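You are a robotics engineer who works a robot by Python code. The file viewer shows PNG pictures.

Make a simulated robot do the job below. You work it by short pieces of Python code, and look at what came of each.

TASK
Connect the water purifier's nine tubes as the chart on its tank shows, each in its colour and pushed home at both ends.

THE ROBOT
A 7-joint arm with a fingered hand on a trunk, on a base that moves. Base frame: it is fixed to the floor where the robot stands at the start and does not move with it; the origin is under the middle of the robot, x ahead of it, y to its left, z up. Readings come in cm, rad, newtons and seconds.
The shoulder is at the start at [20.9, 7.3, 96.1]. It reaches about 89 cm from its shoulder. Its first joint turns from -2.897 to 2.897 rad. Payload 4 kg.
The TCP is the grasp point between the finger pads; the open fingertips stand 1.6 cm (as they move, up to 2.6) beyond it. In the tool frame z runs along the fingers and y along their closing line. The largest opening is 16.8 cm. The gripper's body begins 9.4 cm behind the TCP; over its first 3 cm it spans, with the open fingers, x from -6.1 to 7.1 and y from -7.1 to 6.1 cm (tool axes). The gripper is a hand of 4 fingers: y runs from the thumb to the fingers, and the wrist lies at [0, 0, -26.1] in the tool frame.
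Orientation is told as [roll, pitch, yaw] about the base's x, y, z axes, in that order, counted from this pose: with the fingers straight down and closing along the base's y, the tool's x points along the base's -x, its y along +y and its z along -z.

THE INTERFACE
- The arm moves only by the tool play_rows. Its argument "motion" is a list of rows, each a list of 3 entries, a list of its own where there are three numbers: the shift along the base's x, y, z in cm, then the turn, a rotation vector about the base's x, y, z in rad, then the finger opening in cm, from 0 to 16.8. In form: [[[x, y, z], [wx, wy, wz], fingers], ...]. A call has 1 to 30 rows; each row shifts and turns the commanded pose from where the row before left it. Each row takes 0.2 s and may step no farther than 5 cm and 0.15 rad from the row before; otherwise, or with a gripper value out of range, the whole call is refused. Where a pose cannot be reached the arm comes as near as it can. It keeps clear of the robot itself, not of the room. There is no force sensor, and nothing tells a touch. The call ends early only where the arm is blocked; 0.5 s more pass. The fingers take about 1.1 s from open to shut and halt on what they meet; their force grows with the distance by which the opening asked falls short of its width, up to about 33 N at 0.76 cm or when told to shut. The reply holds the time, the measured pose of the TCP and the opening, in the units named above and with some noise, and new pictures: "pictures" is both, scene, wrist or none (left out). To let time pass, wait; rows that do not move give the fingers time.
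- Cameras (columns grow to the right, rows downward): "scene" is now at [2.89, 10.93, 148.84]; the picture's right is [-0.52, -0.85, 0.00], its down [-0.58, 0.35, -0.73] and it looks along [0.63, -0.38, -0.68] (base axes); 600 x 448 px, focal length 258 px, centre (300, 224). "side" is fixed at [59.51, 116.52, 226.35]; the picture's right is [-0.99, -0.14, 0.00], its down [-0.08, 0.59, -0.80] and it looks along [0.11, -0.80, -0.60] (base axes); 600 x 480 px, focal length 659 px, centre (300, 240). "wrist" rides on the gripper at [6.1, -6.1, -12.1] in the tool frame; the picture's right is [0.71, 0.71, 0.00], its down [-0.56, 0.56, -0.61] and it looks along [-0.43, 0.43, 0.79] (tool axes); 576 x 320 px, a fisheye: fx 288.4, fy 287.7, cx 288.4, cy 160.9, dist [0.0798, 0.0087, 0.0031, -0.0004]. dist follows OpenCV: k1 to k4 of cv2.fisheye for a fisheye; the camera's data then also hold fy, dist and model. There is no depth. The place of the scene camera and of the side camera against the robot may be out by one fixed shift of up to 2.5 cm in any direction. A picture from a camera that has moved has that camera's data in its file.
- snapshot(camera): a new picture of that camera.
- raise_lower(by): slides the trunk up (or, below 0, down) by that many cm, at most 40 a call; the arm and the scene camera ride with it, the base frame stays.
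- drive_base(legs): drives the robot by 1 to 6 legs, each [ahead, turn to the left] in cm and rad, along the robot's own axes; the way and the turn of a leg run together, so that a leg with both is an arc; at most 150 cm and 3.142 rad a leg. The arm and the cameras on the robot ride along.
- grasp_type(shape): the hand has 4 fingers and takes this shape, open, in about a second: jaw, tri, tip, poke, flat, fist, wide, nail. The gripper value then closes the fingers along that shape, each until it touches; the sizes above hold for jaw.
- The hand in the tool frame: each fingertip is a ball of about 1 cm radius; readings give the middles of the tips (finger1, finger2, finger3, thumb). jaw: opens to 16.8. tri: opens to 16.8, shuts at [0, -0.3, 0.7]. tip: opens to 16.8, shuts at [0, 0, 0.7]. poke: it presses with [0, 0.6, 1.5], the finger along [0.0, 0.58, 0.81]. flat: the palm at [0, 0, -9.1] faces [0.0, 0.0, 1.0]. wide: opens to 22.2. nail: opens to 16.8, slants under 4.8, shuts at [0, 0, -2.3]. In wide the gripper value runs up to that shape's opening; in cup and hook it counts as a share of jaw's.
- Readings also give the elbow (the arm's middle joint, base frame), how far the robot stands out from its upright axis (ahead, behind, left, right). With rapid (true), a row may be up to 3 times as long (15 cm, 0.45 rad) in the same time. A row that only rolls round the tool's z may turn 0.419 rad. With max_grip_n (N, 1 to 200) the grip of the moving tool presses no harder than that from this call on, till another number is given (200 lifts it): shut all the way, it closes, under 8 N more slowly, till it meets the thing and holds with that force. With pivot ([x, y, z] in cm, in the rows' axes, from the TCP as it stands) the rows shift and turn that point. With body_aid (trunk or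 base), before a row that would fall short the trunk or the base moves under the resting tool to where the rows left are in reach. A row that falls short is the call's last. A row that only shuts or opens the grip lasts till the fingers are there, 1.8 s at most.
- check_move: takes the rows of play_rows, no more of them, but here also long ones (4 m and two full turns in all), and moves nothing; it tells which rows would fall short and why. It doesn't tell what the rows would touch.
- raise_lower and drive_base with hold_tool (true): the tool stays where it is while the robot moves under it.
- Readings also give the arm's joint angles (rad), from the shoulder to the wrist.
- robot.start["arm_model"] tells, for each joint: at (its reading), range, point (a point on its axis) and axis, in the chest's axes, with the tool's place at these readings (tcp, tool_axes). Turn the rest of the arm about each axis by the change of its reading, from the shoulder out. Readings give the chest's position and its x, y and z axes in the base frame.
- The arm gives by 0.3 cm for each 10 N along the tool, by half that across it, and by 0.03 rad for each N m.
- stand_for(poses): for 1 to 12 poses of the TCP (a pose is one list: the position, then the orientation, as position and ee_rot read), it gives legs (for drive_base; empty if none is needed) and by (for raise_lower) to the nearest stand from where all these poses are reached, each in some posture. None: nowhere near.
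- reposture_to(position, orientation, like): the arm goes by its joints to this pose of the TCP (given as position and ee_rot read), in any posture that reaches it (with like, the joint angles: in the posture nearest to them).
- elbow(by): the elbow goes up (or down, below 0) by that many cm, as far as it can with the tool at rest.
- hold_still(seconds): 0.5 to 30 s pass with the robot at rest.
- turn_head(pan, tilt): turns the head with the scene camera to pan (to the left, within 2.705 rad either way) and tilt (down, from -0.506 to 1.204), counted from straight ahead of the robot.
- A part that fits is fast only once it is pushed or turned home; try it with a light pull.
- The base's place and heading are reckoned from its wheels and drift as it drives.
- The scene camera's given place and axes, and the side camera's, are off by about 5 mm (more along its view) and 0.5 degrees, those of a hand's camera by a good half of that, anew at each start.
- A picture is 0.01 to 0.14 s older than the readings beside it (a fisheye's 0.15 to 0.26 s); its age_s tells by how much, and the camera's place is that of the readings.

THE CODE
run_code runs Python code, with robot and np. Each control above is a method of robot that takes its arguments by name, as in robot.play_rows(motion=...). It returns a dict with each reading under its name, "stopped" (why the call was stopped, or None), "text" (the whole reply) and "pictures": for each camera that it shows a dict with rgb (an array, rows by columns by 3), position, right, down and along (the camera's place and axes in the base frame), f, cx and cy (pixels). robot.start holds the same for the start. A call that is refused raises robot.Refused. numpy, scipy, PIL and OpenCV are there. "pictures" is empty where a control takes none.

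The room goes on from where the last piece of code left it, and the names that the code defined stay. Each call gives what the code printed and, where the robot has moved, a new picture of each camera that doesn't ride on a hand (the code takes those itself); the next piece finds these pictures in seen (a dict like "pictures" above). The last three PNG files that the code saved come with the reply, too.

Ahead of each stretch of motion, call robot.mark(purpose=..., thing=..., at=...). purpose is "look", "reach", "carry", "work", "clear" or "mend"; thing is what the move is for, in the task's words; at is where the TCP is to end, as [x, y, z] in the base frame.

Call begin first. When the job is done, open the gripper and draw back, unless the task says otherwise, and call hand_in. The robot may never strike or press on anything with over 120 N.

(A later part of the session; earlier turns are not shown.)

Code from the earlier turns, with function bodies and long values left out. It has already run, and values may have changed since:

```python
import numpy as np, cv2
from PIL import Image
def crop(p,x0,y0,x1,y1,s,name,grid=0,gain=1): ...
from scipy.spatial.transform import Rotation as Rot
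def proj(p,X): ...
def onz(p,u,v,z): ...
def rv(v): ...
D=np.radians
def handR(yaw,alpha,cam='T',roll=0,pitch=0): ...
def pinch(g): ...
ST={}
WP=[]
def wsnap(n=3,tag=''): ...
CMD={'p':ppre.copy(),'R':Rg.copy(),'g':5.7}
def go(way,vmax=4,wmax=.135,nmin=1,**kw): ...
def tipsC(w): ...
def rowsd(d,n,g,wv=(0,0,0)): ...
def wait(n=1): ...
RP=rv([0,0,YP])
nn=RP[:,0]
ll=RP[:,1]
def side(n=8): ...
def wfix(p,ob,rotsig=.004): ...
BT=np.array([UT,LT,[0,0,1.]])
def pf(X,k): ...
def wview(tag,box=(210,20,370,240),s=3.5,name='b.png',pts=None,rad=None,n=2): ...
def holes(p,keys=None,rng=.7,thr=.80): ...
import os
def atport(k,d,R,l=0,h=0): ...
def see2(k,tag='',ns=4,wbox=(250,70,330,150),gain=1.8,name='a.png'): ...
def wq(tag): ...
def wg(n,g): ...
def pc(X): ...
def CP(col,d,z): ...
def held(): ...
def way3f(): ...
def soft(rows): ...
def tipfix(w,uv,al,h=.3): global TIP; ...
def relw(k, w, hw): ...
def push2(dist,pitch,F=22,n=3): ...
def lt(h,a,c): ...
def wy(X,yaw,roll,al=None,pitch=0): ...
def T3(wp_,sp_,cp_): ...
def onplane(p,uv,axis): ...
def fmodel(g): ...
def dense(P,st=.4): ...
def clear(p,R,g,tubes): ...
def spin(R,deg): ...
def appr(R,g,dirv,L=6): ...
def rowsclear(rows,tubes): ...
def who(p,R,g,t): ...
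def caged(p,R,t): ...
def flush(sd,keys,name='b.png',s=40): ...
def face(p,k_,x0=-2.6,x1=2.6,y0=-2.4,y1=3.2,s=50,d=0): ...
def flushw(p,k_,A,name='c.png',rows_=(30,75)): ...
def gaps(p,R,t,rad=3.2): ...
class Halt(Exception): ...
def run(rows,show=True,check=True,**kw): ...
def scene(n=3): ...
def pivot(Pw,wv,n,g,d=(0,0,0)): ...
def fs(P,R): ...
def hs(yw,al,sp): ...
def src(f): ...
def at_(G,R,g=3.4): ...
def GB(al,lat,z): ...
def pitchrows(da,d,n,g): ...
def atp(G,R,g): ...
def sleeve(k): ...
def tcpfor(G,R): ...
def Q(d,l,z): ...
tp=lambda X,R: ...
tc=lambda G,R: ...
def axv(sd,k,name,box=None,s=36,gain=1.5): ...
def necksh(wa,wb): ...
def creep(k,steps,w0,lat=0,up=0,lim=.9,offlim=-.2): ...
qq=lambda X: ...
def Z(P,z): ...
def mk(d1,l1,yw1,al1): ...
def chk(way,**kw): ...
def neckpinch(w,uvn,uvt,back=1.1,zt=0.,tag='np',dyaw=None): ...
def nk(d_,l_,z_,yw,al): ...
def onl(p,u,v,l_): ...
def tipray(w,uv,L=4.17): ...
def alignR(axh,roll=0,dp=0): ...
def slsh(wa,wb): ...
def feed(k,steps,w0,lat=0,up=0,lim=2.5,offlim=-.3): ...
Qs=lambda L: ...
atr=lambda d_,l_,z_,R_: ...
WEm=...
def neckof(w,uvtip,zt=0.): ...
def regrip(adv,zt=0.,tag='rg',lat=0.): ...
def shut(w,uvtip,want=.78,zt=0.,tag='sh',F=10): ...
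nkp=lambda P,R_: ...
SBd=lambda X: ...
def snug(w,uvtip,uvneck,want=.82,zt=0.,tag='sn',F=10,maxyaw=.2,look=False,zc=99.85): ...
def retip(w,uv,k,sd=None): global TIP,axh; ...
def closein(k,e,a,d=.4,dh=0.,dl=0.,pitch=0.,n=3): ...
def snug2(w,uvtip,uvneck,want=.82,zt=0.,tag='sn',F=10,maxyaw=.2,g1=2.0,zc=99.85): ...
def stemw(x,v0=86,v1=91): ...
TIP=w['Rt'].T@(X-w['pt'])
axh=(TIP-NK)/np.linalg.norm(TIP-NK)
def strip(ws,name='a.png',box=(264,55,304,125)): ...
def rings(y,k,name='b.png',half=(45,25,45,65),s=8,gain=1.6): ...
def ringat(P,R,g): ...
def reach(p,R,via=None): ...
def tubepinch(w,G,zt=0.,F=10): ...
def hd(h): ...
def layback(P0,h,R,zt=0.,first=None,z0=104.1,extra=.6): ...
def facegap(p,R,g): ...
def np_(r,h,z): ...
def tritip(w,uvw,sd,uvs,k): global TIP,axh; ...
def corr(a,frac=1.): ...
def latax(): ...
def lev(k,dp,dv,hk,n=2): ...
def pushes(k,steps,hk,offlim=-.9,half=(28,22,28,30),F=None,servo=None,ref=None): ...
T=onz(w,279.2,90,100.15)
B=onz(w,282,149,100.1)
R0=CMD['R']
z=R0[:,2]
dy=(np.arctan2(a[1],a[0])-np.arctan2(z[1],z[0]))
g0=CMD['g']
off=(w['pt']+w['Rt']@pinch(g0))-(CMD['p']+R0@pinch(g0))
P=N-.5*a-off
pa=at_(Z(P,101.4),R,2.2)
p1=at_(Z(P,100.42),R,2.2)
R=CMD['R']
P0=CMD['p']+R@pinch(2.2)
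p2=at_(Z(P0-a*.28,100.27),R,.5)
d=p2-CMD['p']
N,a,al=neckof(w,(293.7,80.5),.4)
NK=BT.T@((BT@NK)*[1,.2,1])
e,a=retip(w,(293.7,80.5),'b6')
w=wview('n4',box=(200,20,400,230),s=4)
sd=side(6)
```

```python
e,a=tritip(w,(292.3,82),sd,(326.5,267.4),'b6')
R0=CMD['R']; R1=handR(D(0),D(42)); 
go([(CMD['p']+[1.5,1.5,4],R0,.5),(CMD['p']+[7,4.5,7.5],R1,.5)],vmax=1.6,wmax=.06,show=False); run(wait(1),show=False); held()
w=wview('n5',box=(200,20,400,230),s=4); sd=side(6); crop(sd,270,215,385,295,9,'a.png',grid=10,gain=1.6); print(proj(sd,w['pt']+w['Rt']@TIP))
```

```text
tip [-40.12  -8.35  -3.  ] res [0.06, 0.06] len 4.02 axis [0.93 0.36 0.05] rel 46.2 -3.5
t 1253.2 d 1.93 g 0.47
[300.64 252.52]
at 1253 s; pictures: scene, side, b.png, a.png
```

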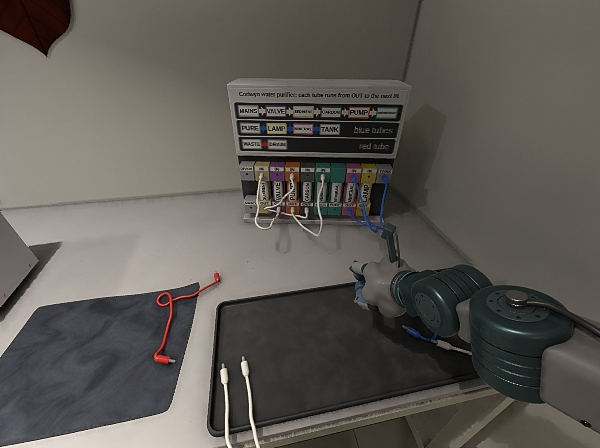

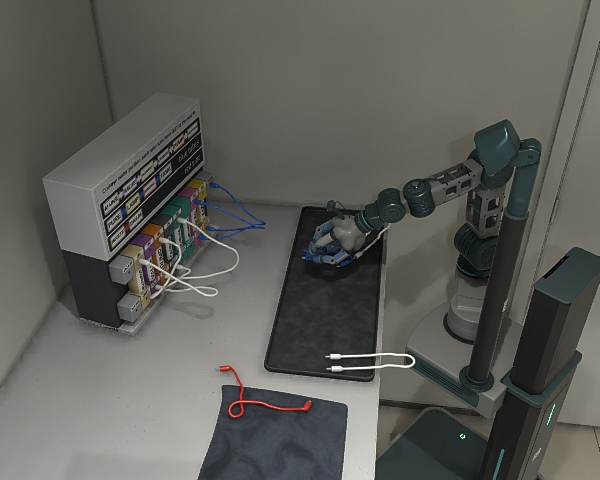

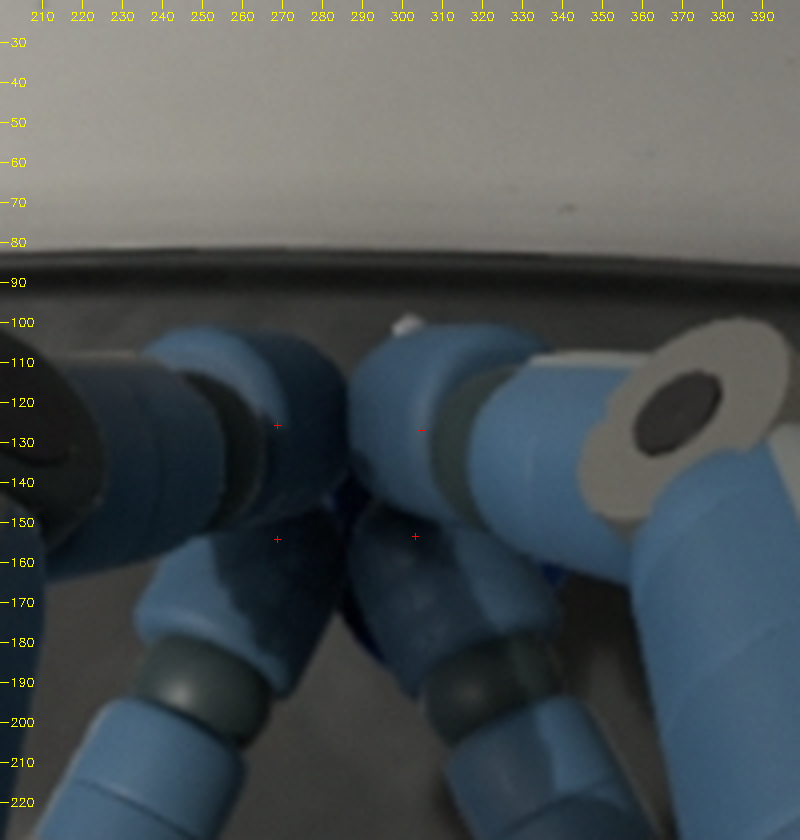

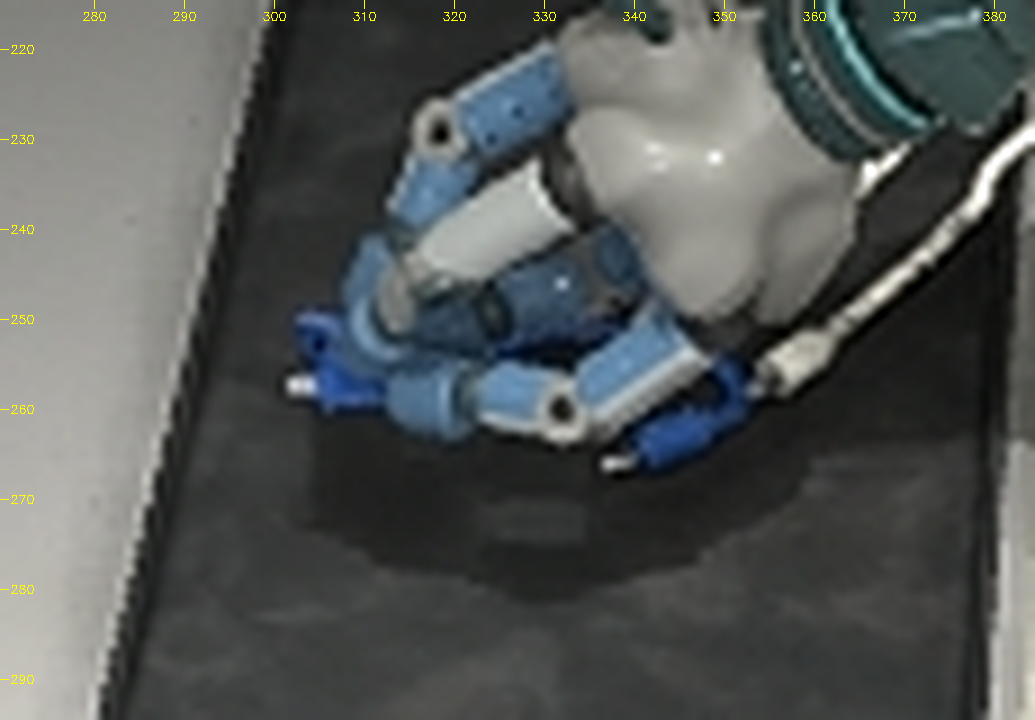

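```python
e,a=tritip(w,(300.8,100.5),sd,(302,257.3),'b6'); print((np.array(ST['fingertips'])@BT.T).round(2).tolist(),BT@NK,BT@TIP)
Image.fromarray(cv2.resize(np.clip(w['rgb']*1.8,0,255).astype(np.uint8),None,fx=2,fy=2,interpolation=cv2.INTER_CUBIC)).save('a.png')
sc=scene(4); crop(sc,330,240,480,370,6,'b.png',grid=10,gain=1.8)
```

```text
tip [-34.07  -3.88   2.37] res [0.03, 0.03] len 4.18 axis [ 0.9   0.01 -0.44] rel 15.1 -11.3
[[0.88, -0.91, 0.71], [-0.93, -0.9, 0.86], [-0.98, 1.03, 0.86], [0.96, 0.95, 0.7]] [-0.86 -0.08  1.36] [ 0.21 -0.89  5.31]
at 1253 s; pictures: a.png, b.png
```

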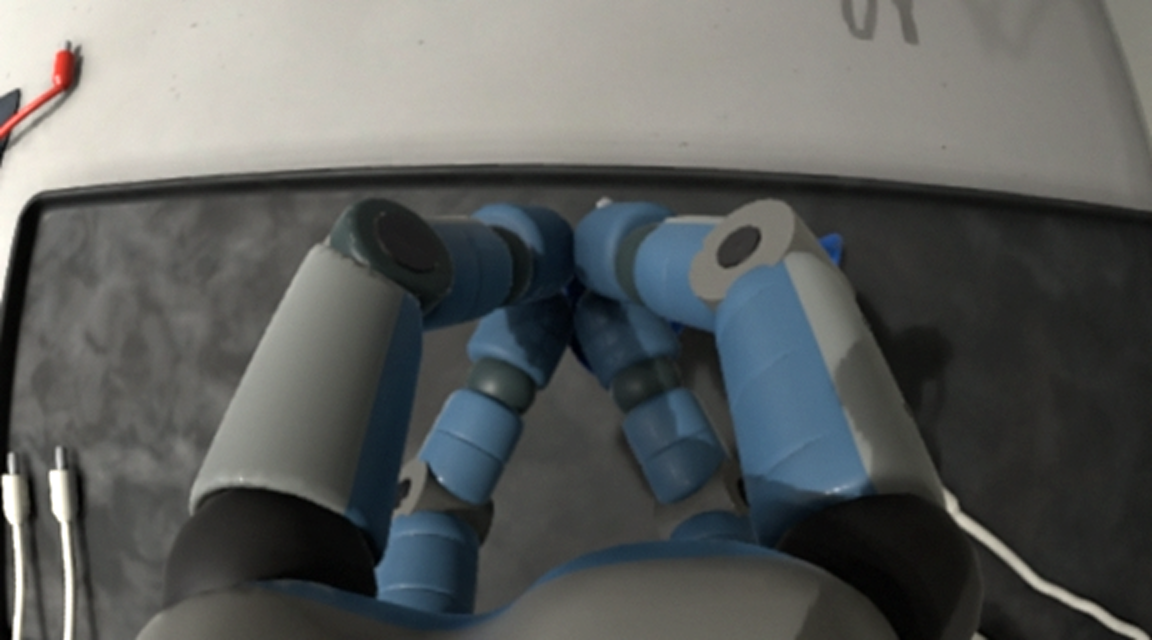

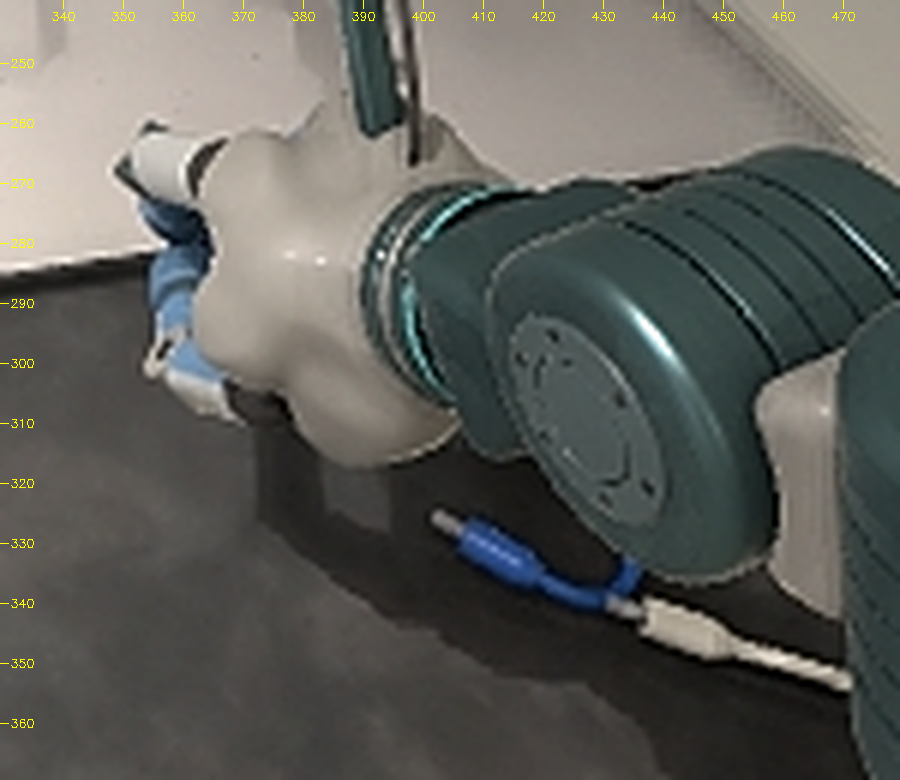

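```python
R=CMD['R']; P0=CMD['p']+R@pinch(.5); print(qq(P0))
way=[(at_(Q(33.5,-18,106),R,.5),R,.5),(at_(Q(26,-15.5,104.0),R,.5),R,.5),(at_(Q(16,-14.2,103.8),R,.5),R,.5)]
go(way,vmax=1.8,wmax=.06,show=False,max_grip_n=14); run(wait(1),show=False); held()
w=wview('n6',box=(200,20,400,230),s=4); sd=side(6); crop(sd,190,200,320,290,8,'a.png',grid=10,gain=1.4); print(proj(sd,w['pt']+w['Rt']@TIP))
```

```text
[[ 38.29 -18.27 110.97]]
t 1257.2 d 1.69 g 0.58
[227.53 267.22]
at 1257 s; pictures: scene, side, b.png, a.png
```

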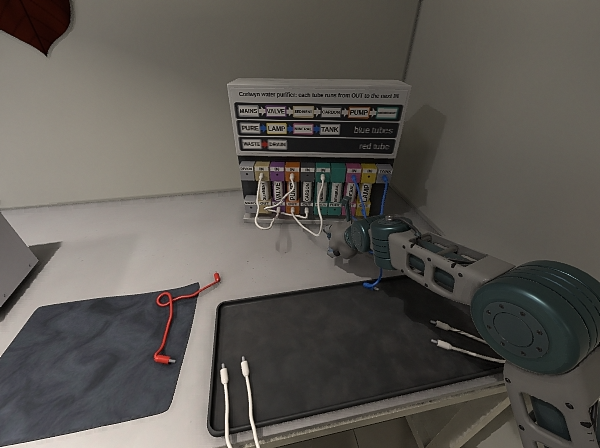

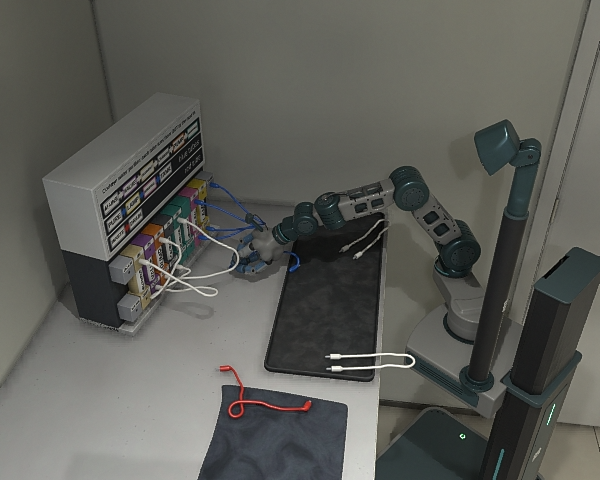

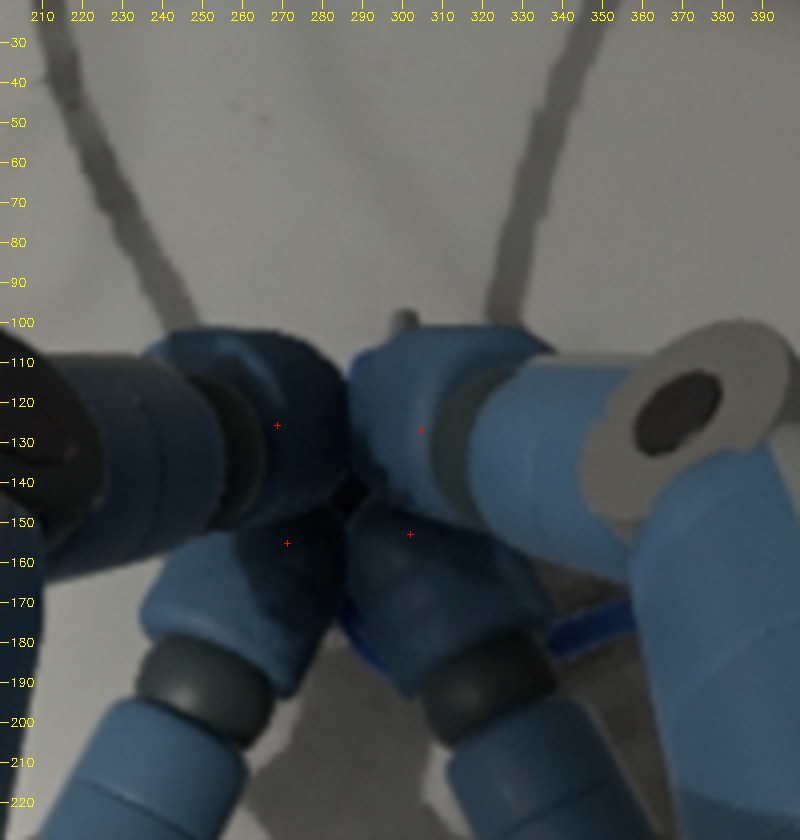

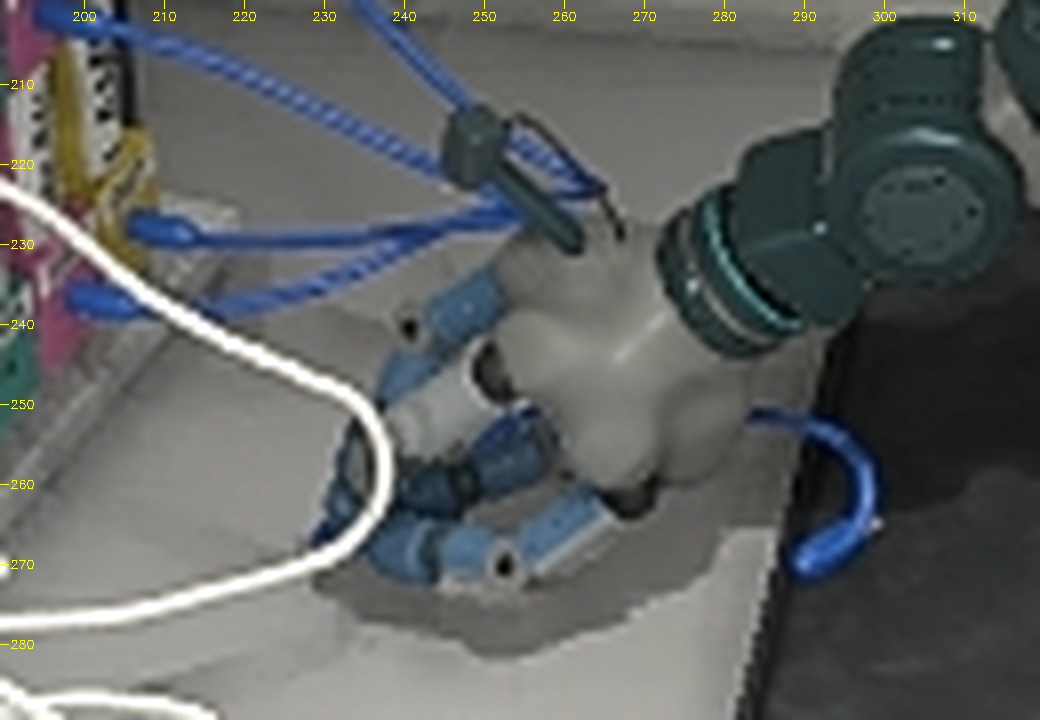

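```python
Rf=alignR(axh,roll=0,dp=0); print((RP.T@Rf[:,2]).round(2),(RP.T@Rf@axh).round(3))
from scipy.spatial.transform import Slerp as SL
def mix(Ra,Rb,f): return rv(Rot.from_matrix(Rb@Ra.T).as_rotvec()*f)@Ra
Rm=mix(CMD['R'],Rf,.55)
way=[(atport('b6',7,Rm,l=.9,h=-1.6),Rm,.5),(atport('b6',3.4,Rf,l=.7,h=-.1),Rf,.5),(atport('b6',1.7,Rf,l=.7),Rf,.5)]
print(clear(way[-1][0],Rf,.5,{'We':dense(WEm)}))
go(way,vmax=1.5,wmax=.06,show=False); run(wait(1),show=False); held()
w,sd=see2('b6','n7',ns=8,wbox=(255,50,345,140)); axv(sd,'b6','b.png')
```

```text
[ 0.95  0.19 -0.26] [ 1. -0. -0.]
{'We': 2.4, 'tab': 5.1, 'face': 4.9}
t 1260.0 d 1.69 g 0.57
n7 ['b5', 'b6'] res 0.02 tip [-1.69  0.24 -0.04] off cmd [ 0.01 -0.44 -0.02] chest [ 0.03 -0.19 -0.08] g 0.57 [[0.88, -0.91, 0.71], [-0.81, -0.82, 0.74], [-0.91, 0.87, 0.68], [0.96, 0.95, 0.7]]
at 1260 s; pictures: scene, side, a.png, b.png
```

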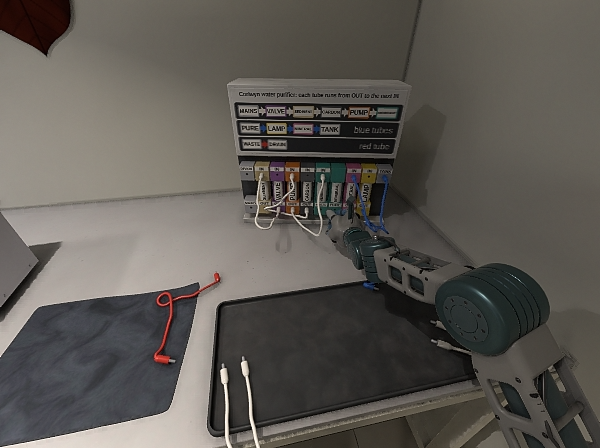

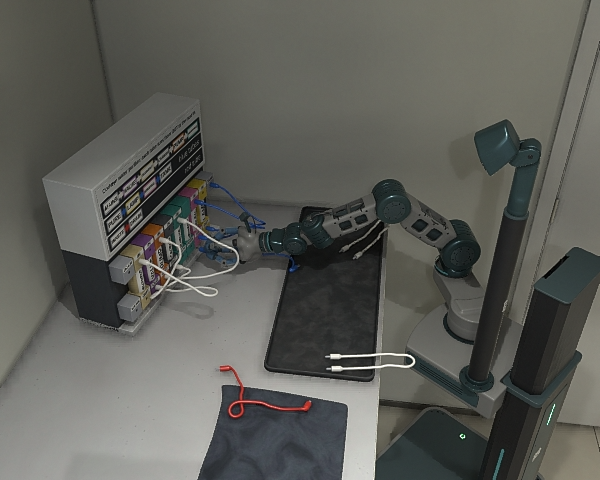

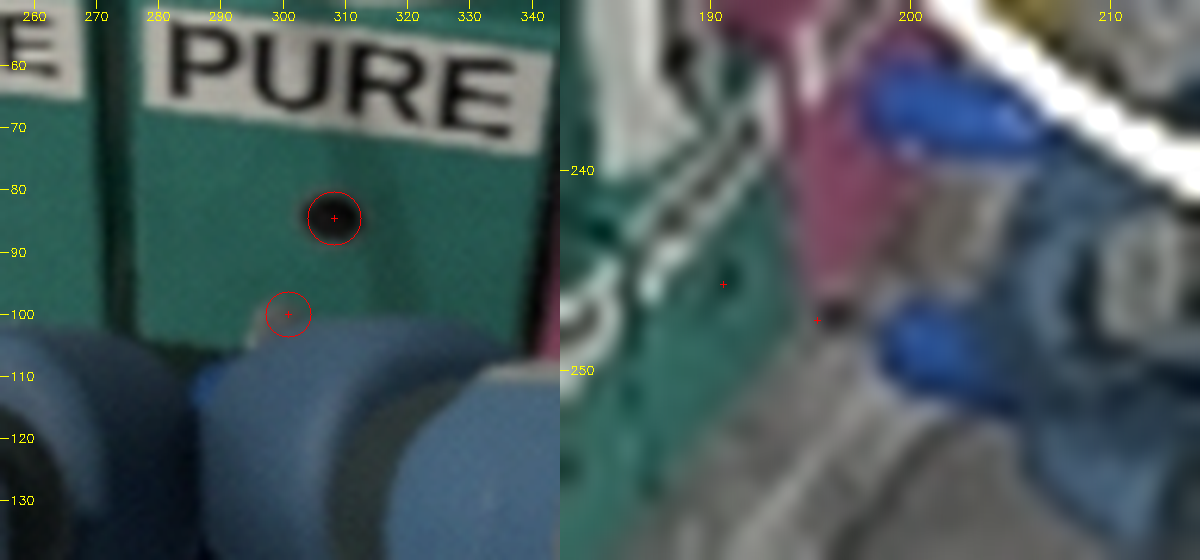

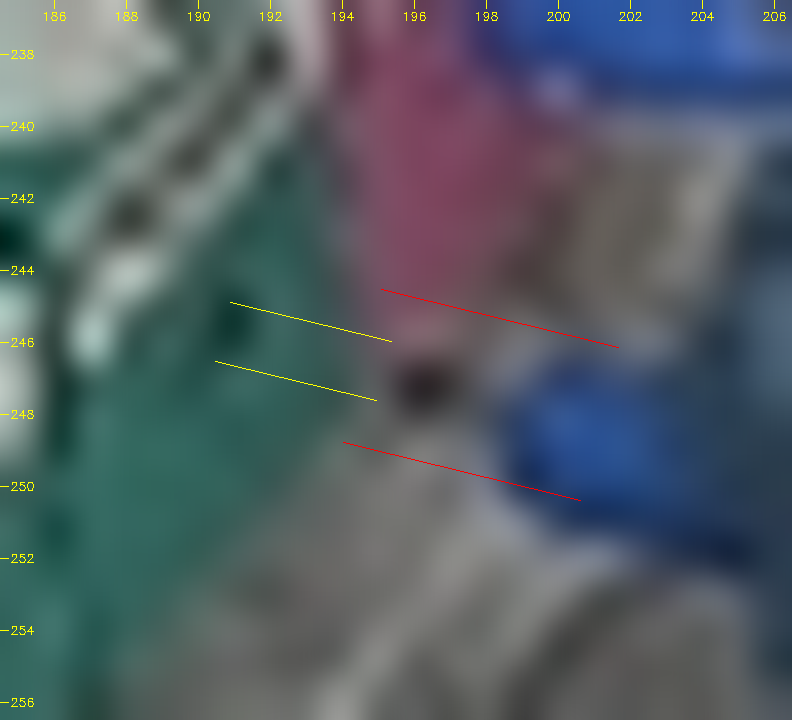

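```python
e,a=tritip(w,(299.8,100.5),sd,(195.4,247.2),'b6')
X=w['pt']+w['Rt']@TIP; print(proj(sd,X-1.3*(RP@a)),proj(sd,w['pt']+w['Rt']@NK))
run(pivot(CMD['p']+CMD['R']@TIP,corr(a,.8),3,.5,RP@np.array([-e[0]-.55,-e[1],-e[2]]))+wait(1),show=False); held()
w,sd=see2('b6','n8',ns=8,wbox=(265,65,335,135)); axv(sd,'b6','b.png')
```

```text
tip [-1.78  0.28  0.08] res [0.07, 0.07] len 4.1 axis [1.   0.01 0.03] rel 16.8 -10.8
[199.44 248.36] [207.92 250.57]
t 1261.3 d 1.69 g 0.58
n8 ['b5', 'b6'] res 0.02 tip [-0.72 -0.05  0.08] off cmd [-0.16 -0.5   0.04] chest [ 0.05 -0.18 -0.08] g 0.58 [[0.88, -0.91, 0.71], [-0.81, -0.82, 0.74], [-0.91, 0.87, 0.68], [0.96, 0.95, 0.7]]
at 1261 s; pictures: scene, side, a.png, b.png
```

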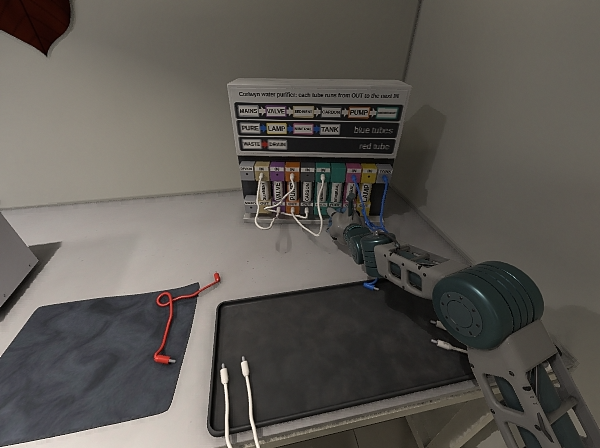

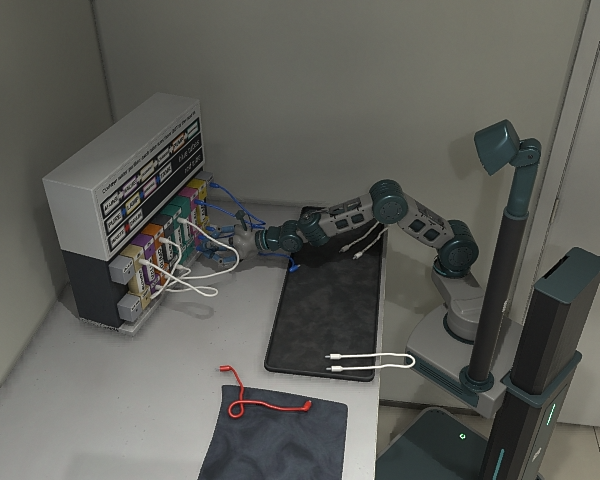

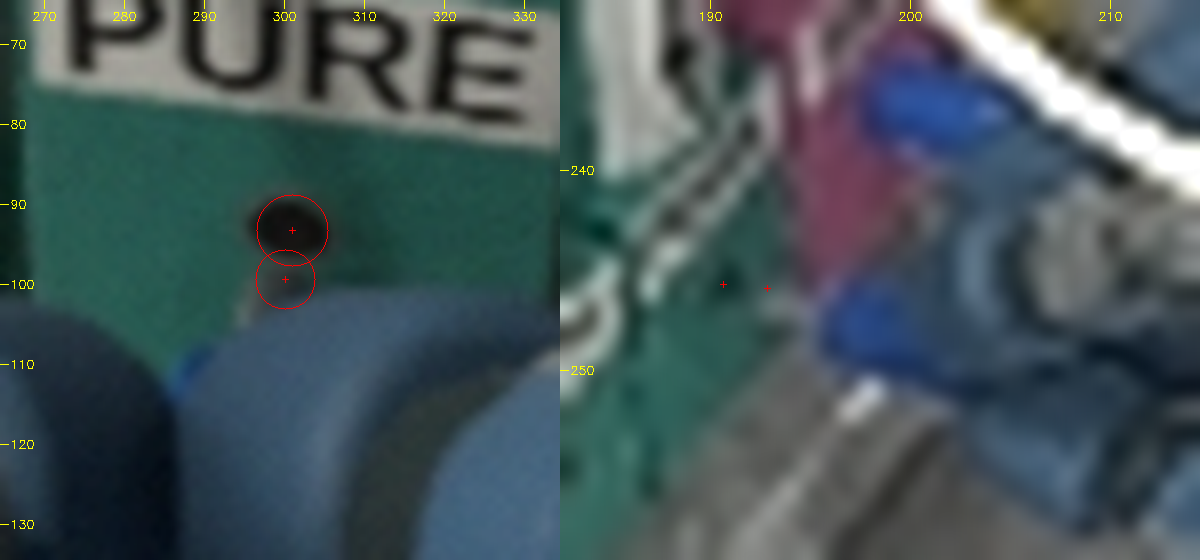

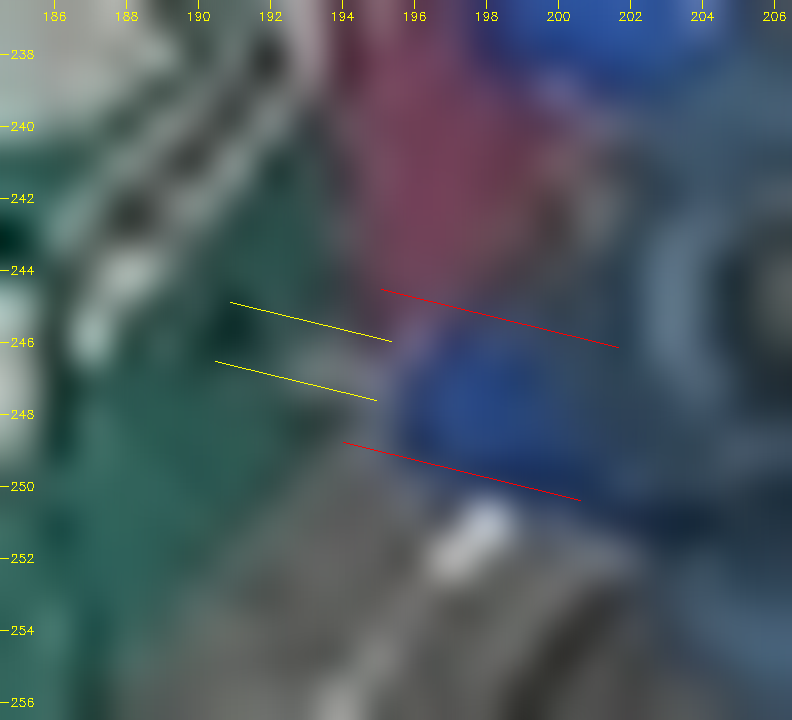

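```python
robot.mark(purpose='work',thing='blue tube plug into PURE (b6)',at=[float(x) for x in CMD['p']+1.9*nn])
w0=wq('b6pre'); w=feed('b6',[.35,.3,.3],w0,lat=.0,up=.08,lim=99)
strip(WP[-4:],box=(280,75,325,125)); print(pf(w['pt']+w['Rt']@NK,'b6')); sd=side(6); axv(sd,'b6','b.png')
```

```text
step 0.35 shift (np.float64(0.0), np.float64(-0.6), 0.89) d 1.69 off [-0.19 -0.68  0.07] tip [-0.4  -0.23  0.19]
step 0.3 shift (np.float64(-0.4), np.float64(0.6), 0.85) d 1.69 off [-0.18 -0.77  0.  ] tip [-0.09 -0.31  0.12]
step 0.3 shift (np.float64(-0.6), np.float64(2.6), 0.74) d 1.69 off [-0.12 -0.71 -0.05] tip [ 0.27 -0.25  0.07]
[-3.82 -0.27  0.03]
at 1264 s; pictures: scene, side, a.png, b.png
```

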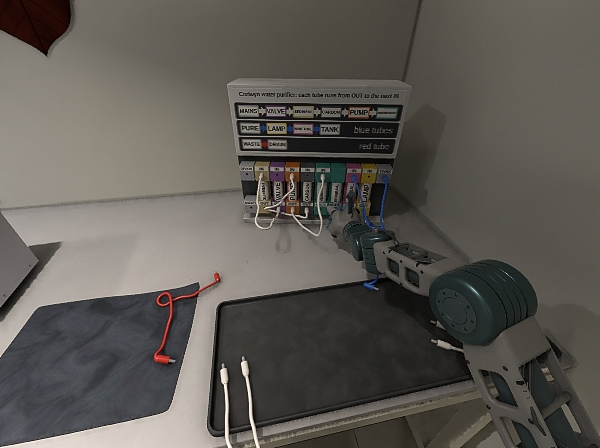

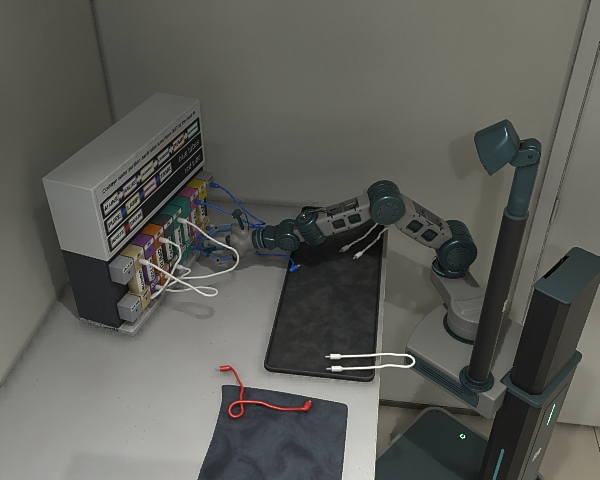

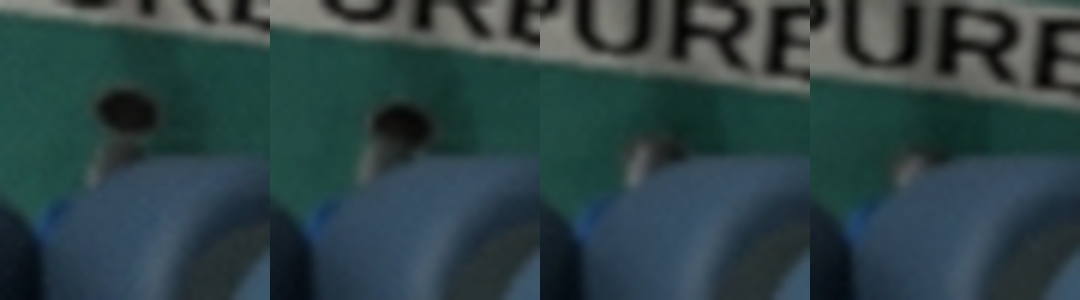

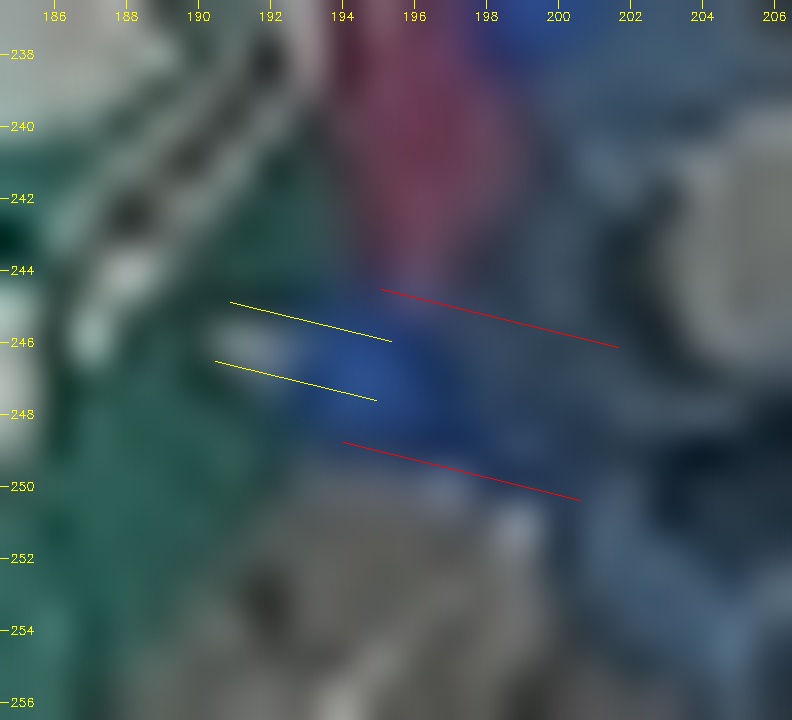

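```python
def pushes(k,steps,hk,offlim=-.9,half=(28,22,28,30),F=None,servo=None,ref=None):
    ims=[]; lat=up=0.
    for i,s in enumerate([0]+list(steps)):
        if s: run(rowsd(RP@np.array([s,lat,up]),1,CMD['g'])+wait(1),show=False,check=False,**({} if F is None else dict(max_grip_n=F)))
        w=wsnap(2,'push'); ob=holes(w,hk,thr=.7); y=wfix(w,ob) if len(ob)>=1 else w; o=RP.T@(y['pt']-CMD['p']); f=np.array(ST['fingertips'])
        P=tipsC(y).mean(0) if ref is None else y['pt']+y['Rt']@ref; e=pf(P,k)
        print(s,len(ob),'pt',e.round(2),'off',o.round(2),'d',np.linalg.norm(f[1]-f[2]).round(2),ST['gripper_width'])
        if servo is not None and len(ob)>=1: lat,up=np.clip(servo[0]-e[1],-.2,.2)*.9,np.clip(servo[1]-e[2],-.15,.15)*.9
        rings(y,k,'_r.png',half=half,s=5,gain=1.8); ims.append(np.array(Image.open('_r.png'))); os.remove('_r.png')
        if o[0]<offlim: break
    h=min(i.shape[0] for i in ims); Image.fromarray(np.hstack([i[:h] for i in ims])).save('a.png'); return y
y=pushes('b6',[.3,.25],['b5'],offlim=-.45,ref=NK); sd=side(6); axv(sd,'b6','b.png'); print((np.array(ST['fingertips'])@BT.T).round(2).tolist())
```

```text
0 1 pt [-3.84 -0.04  0.13] off [-0.13 -0.48  0.04] d 1.69 0.55
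0.3 1 pt [-3.71  0.02  0.08] off [-0.3  -0.42  0.01] d 1.7 0.56
0.25 1 pt [-3.57  0.03  0.07] off [-0.41 -0.41 -0.01] d 1.7 0.6
[[0.88, -0.91, 0.71], [-0.81, -0.82, 0.74], [-0.79, 0.88, 0.78], [0.96, 0.95, 0.7]]
at 1265 s; pictures: scene, side, a.png, b.png
```

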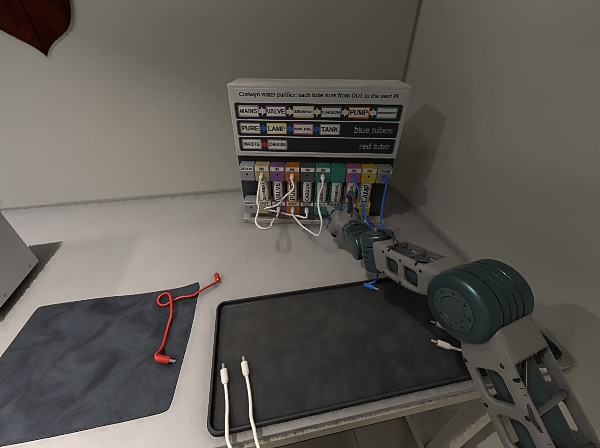

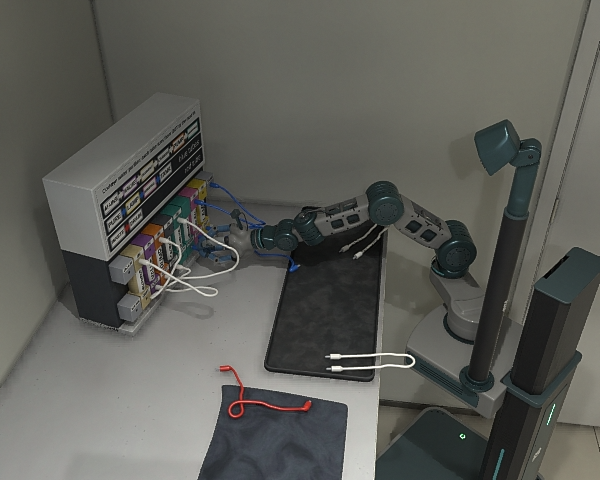

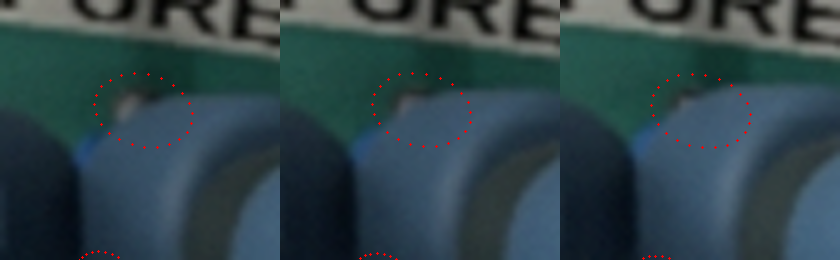

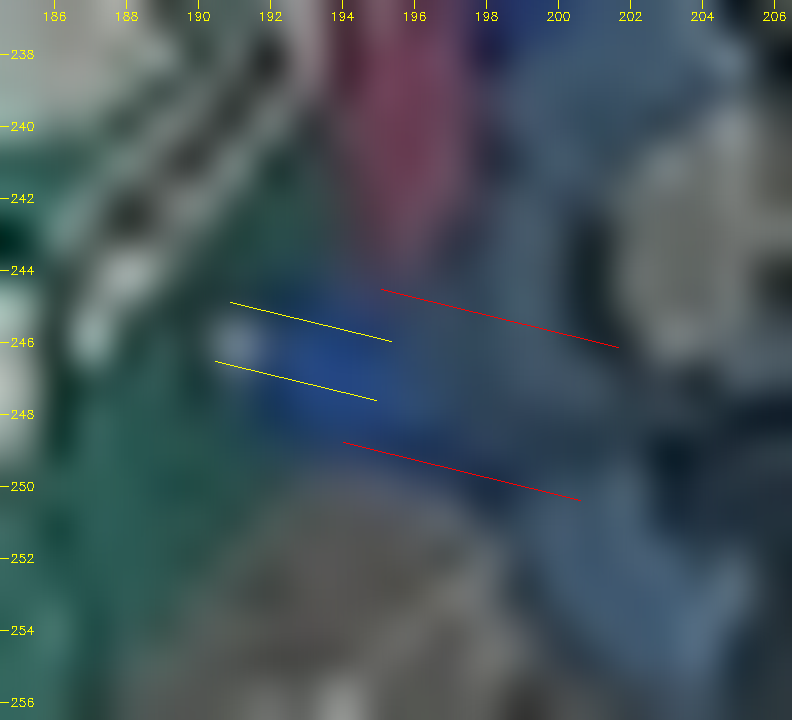

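```python
y=pushes('b6',[.3,.3,.25],['b5'],offlim=-.9,ref=NK,F=30,servo=(-.03,.06)); sd=side(6); axv(sd,'b6','b.png'); print((np.array(ST['fingertips'])@BT.T).round(2).tolist())
```

```text
0 1 pt [-3.57  0.03  0.07] off [-0.41 -0.41 -0.01] d 1.7 0.6
0.3 1 pt [-3.39  0.04  0.06] off [-0.52 -0.34 -0.01] d 1.7 0.6
0.3 1 pt [-3.32  0.03  0.12] off [-0.76 -0.3   0.05] d 1.7 0.6
0.25 1 pt [-3.09 -0.05  0.19] off [-0.77 -0.32  0.18] d 1.7 0.6
[[0.88, -0.91, 0.71], [-0.81, -0.82, 0.74], [-0.79, 0.88, 0.78], [0.96, 0.95, 0.7]]
at 1268 s; pictures: scene, side, a.png, b.png
```

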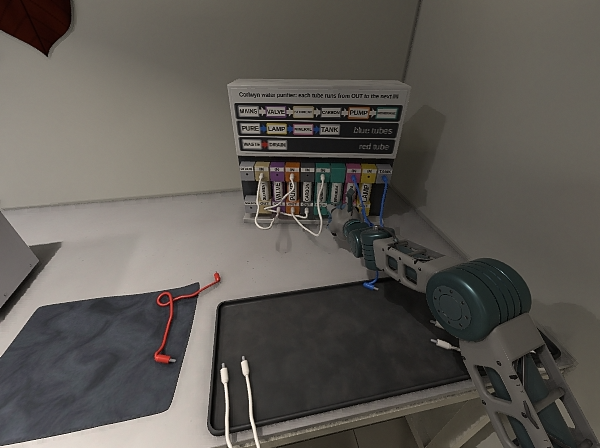

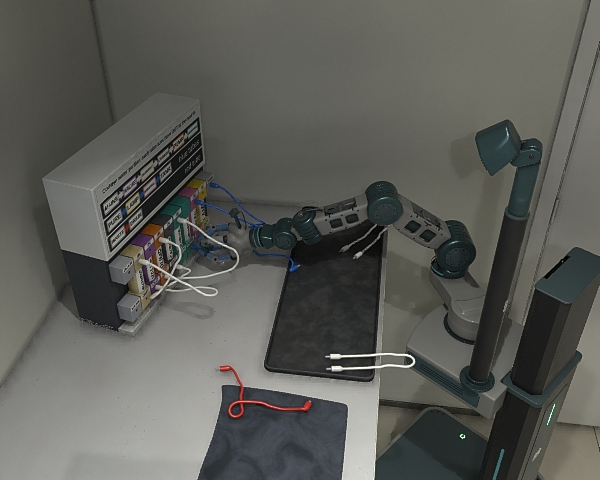

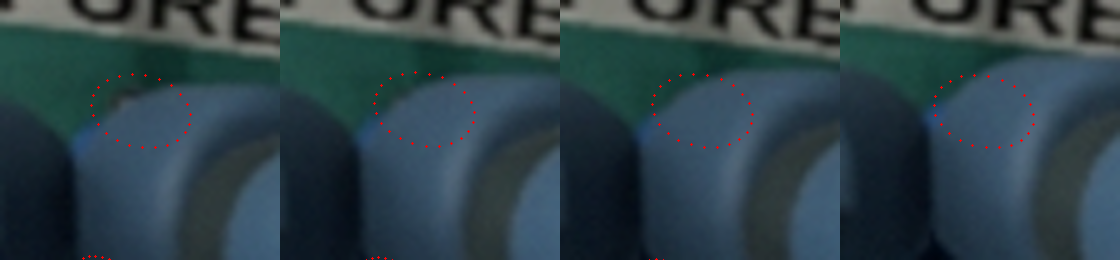

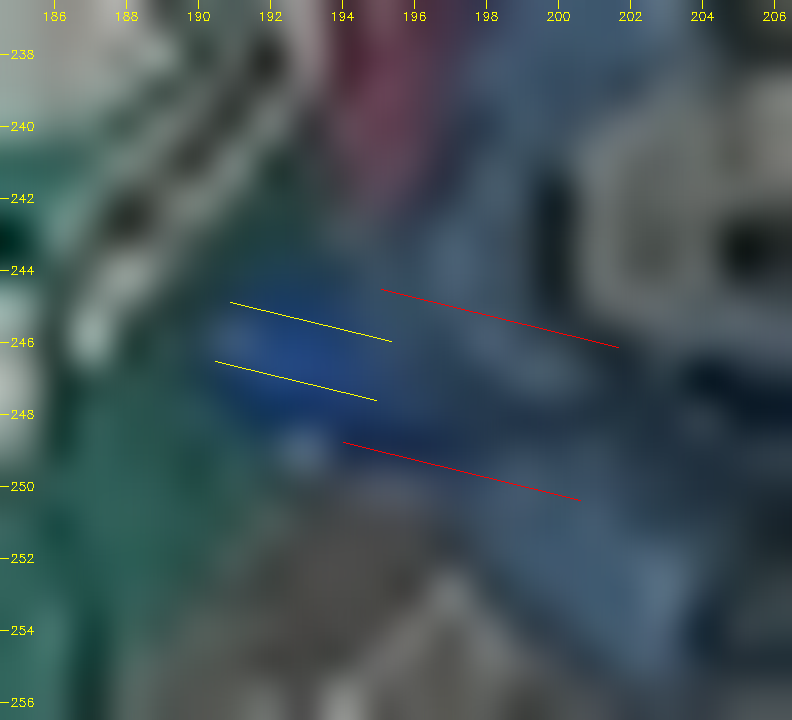

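```python
y=pushes('b6',[.2,.2],['b5'],offlim=-1.05,ref=NK,F=32,servo=(-.06,.05)); sd=side(10); axv(sd,'b6','b.png'); flush(sd,['b6','b7','b8','t7'],'c.png'); print((np.array(ST['fingertips'])@BT.T).round(2).tolist())
```

```text
0 1 pt [-2.89 -0.09  0.15] off [-0.57 -0.36  0.13] d 1.7 0.6
0.2 1 pt [-2.75 -0.04 -0.01] off [-0.63 -0.33  0.06] d 1.7 0.6
0.2 1 pt [-2.75 -0.14  0.09] off [-0.83 -0.42  0.11] d 1.83 0.6
[[0.88, -0.91, 0.71], [-0.88, -0.95, 0.69], [-0.79, 0.88, 0.78], [0.96, 0.95, 0.7]]
at 1272 s; pictures: scene, side, a.png, b.png, c.png
```

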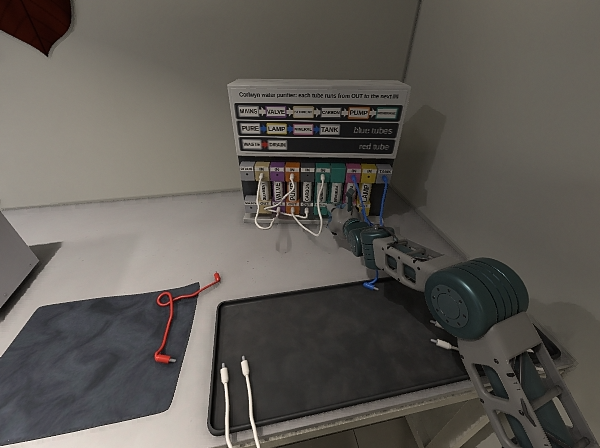

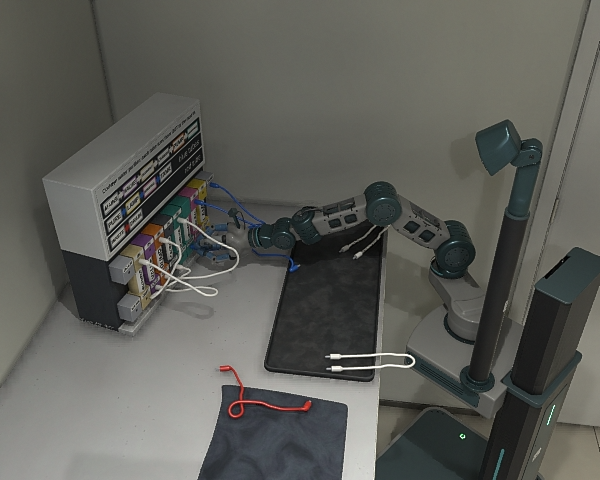

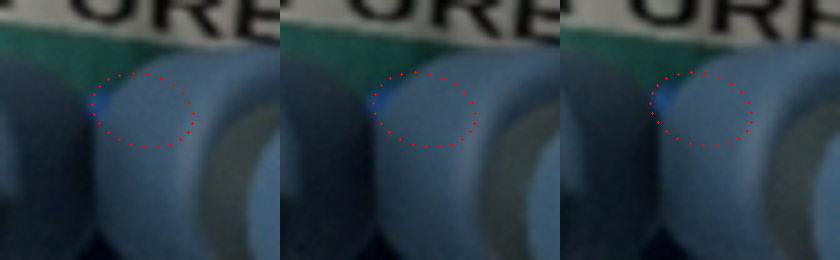

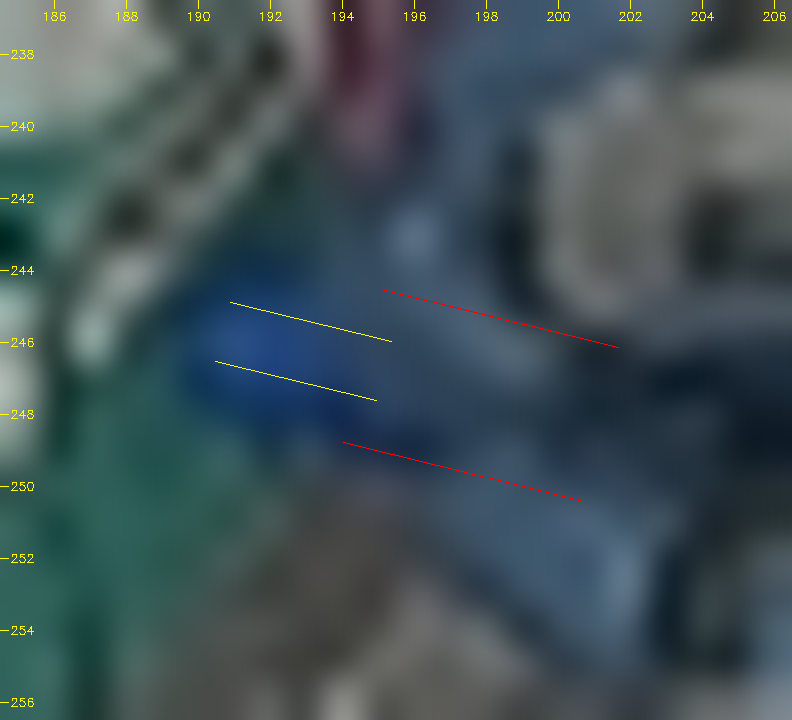

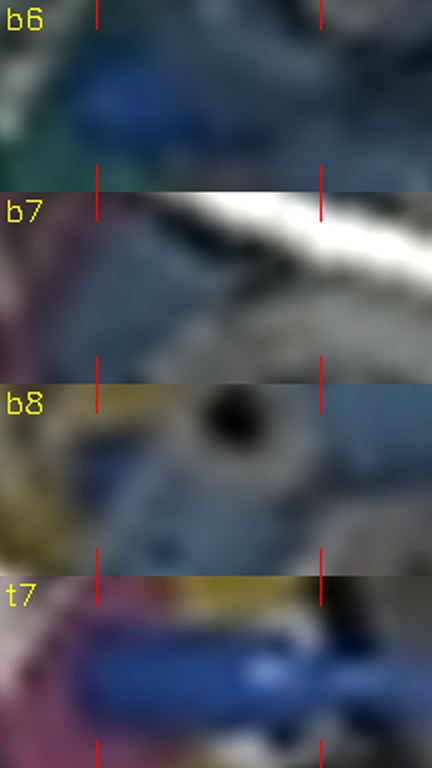

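```python
run(rowsd(-nn*.7+ll*.1,1,.5)+rowsd(-nn*.6,2,.5)+wait(1),max_grip_n=8,show=False,check=False)
y=pushes('b6',[],['b5'],half=(40,25,40,45),ref=NK); sd=side(8); axv(sd,'b6','b.png')
Image.fromarray(cv2.resize(np.clip(y['rgb']*1.8,0,255).astype(np.uint8),None,fx=2,fy=2,interpolation=cv2.INTER_CUBIC)).save('a.png')
crop(sd,185,205,315,285,8,'c.png',grid=10,gain=1.4)
```

```text
0 1 pt [-3.08 -0.06  0.18] off [ 0.12 -0.44  0.18] d 1.83 0.59
at 1273 s; pictures: scene, side, b.png, a.png, c.png
```

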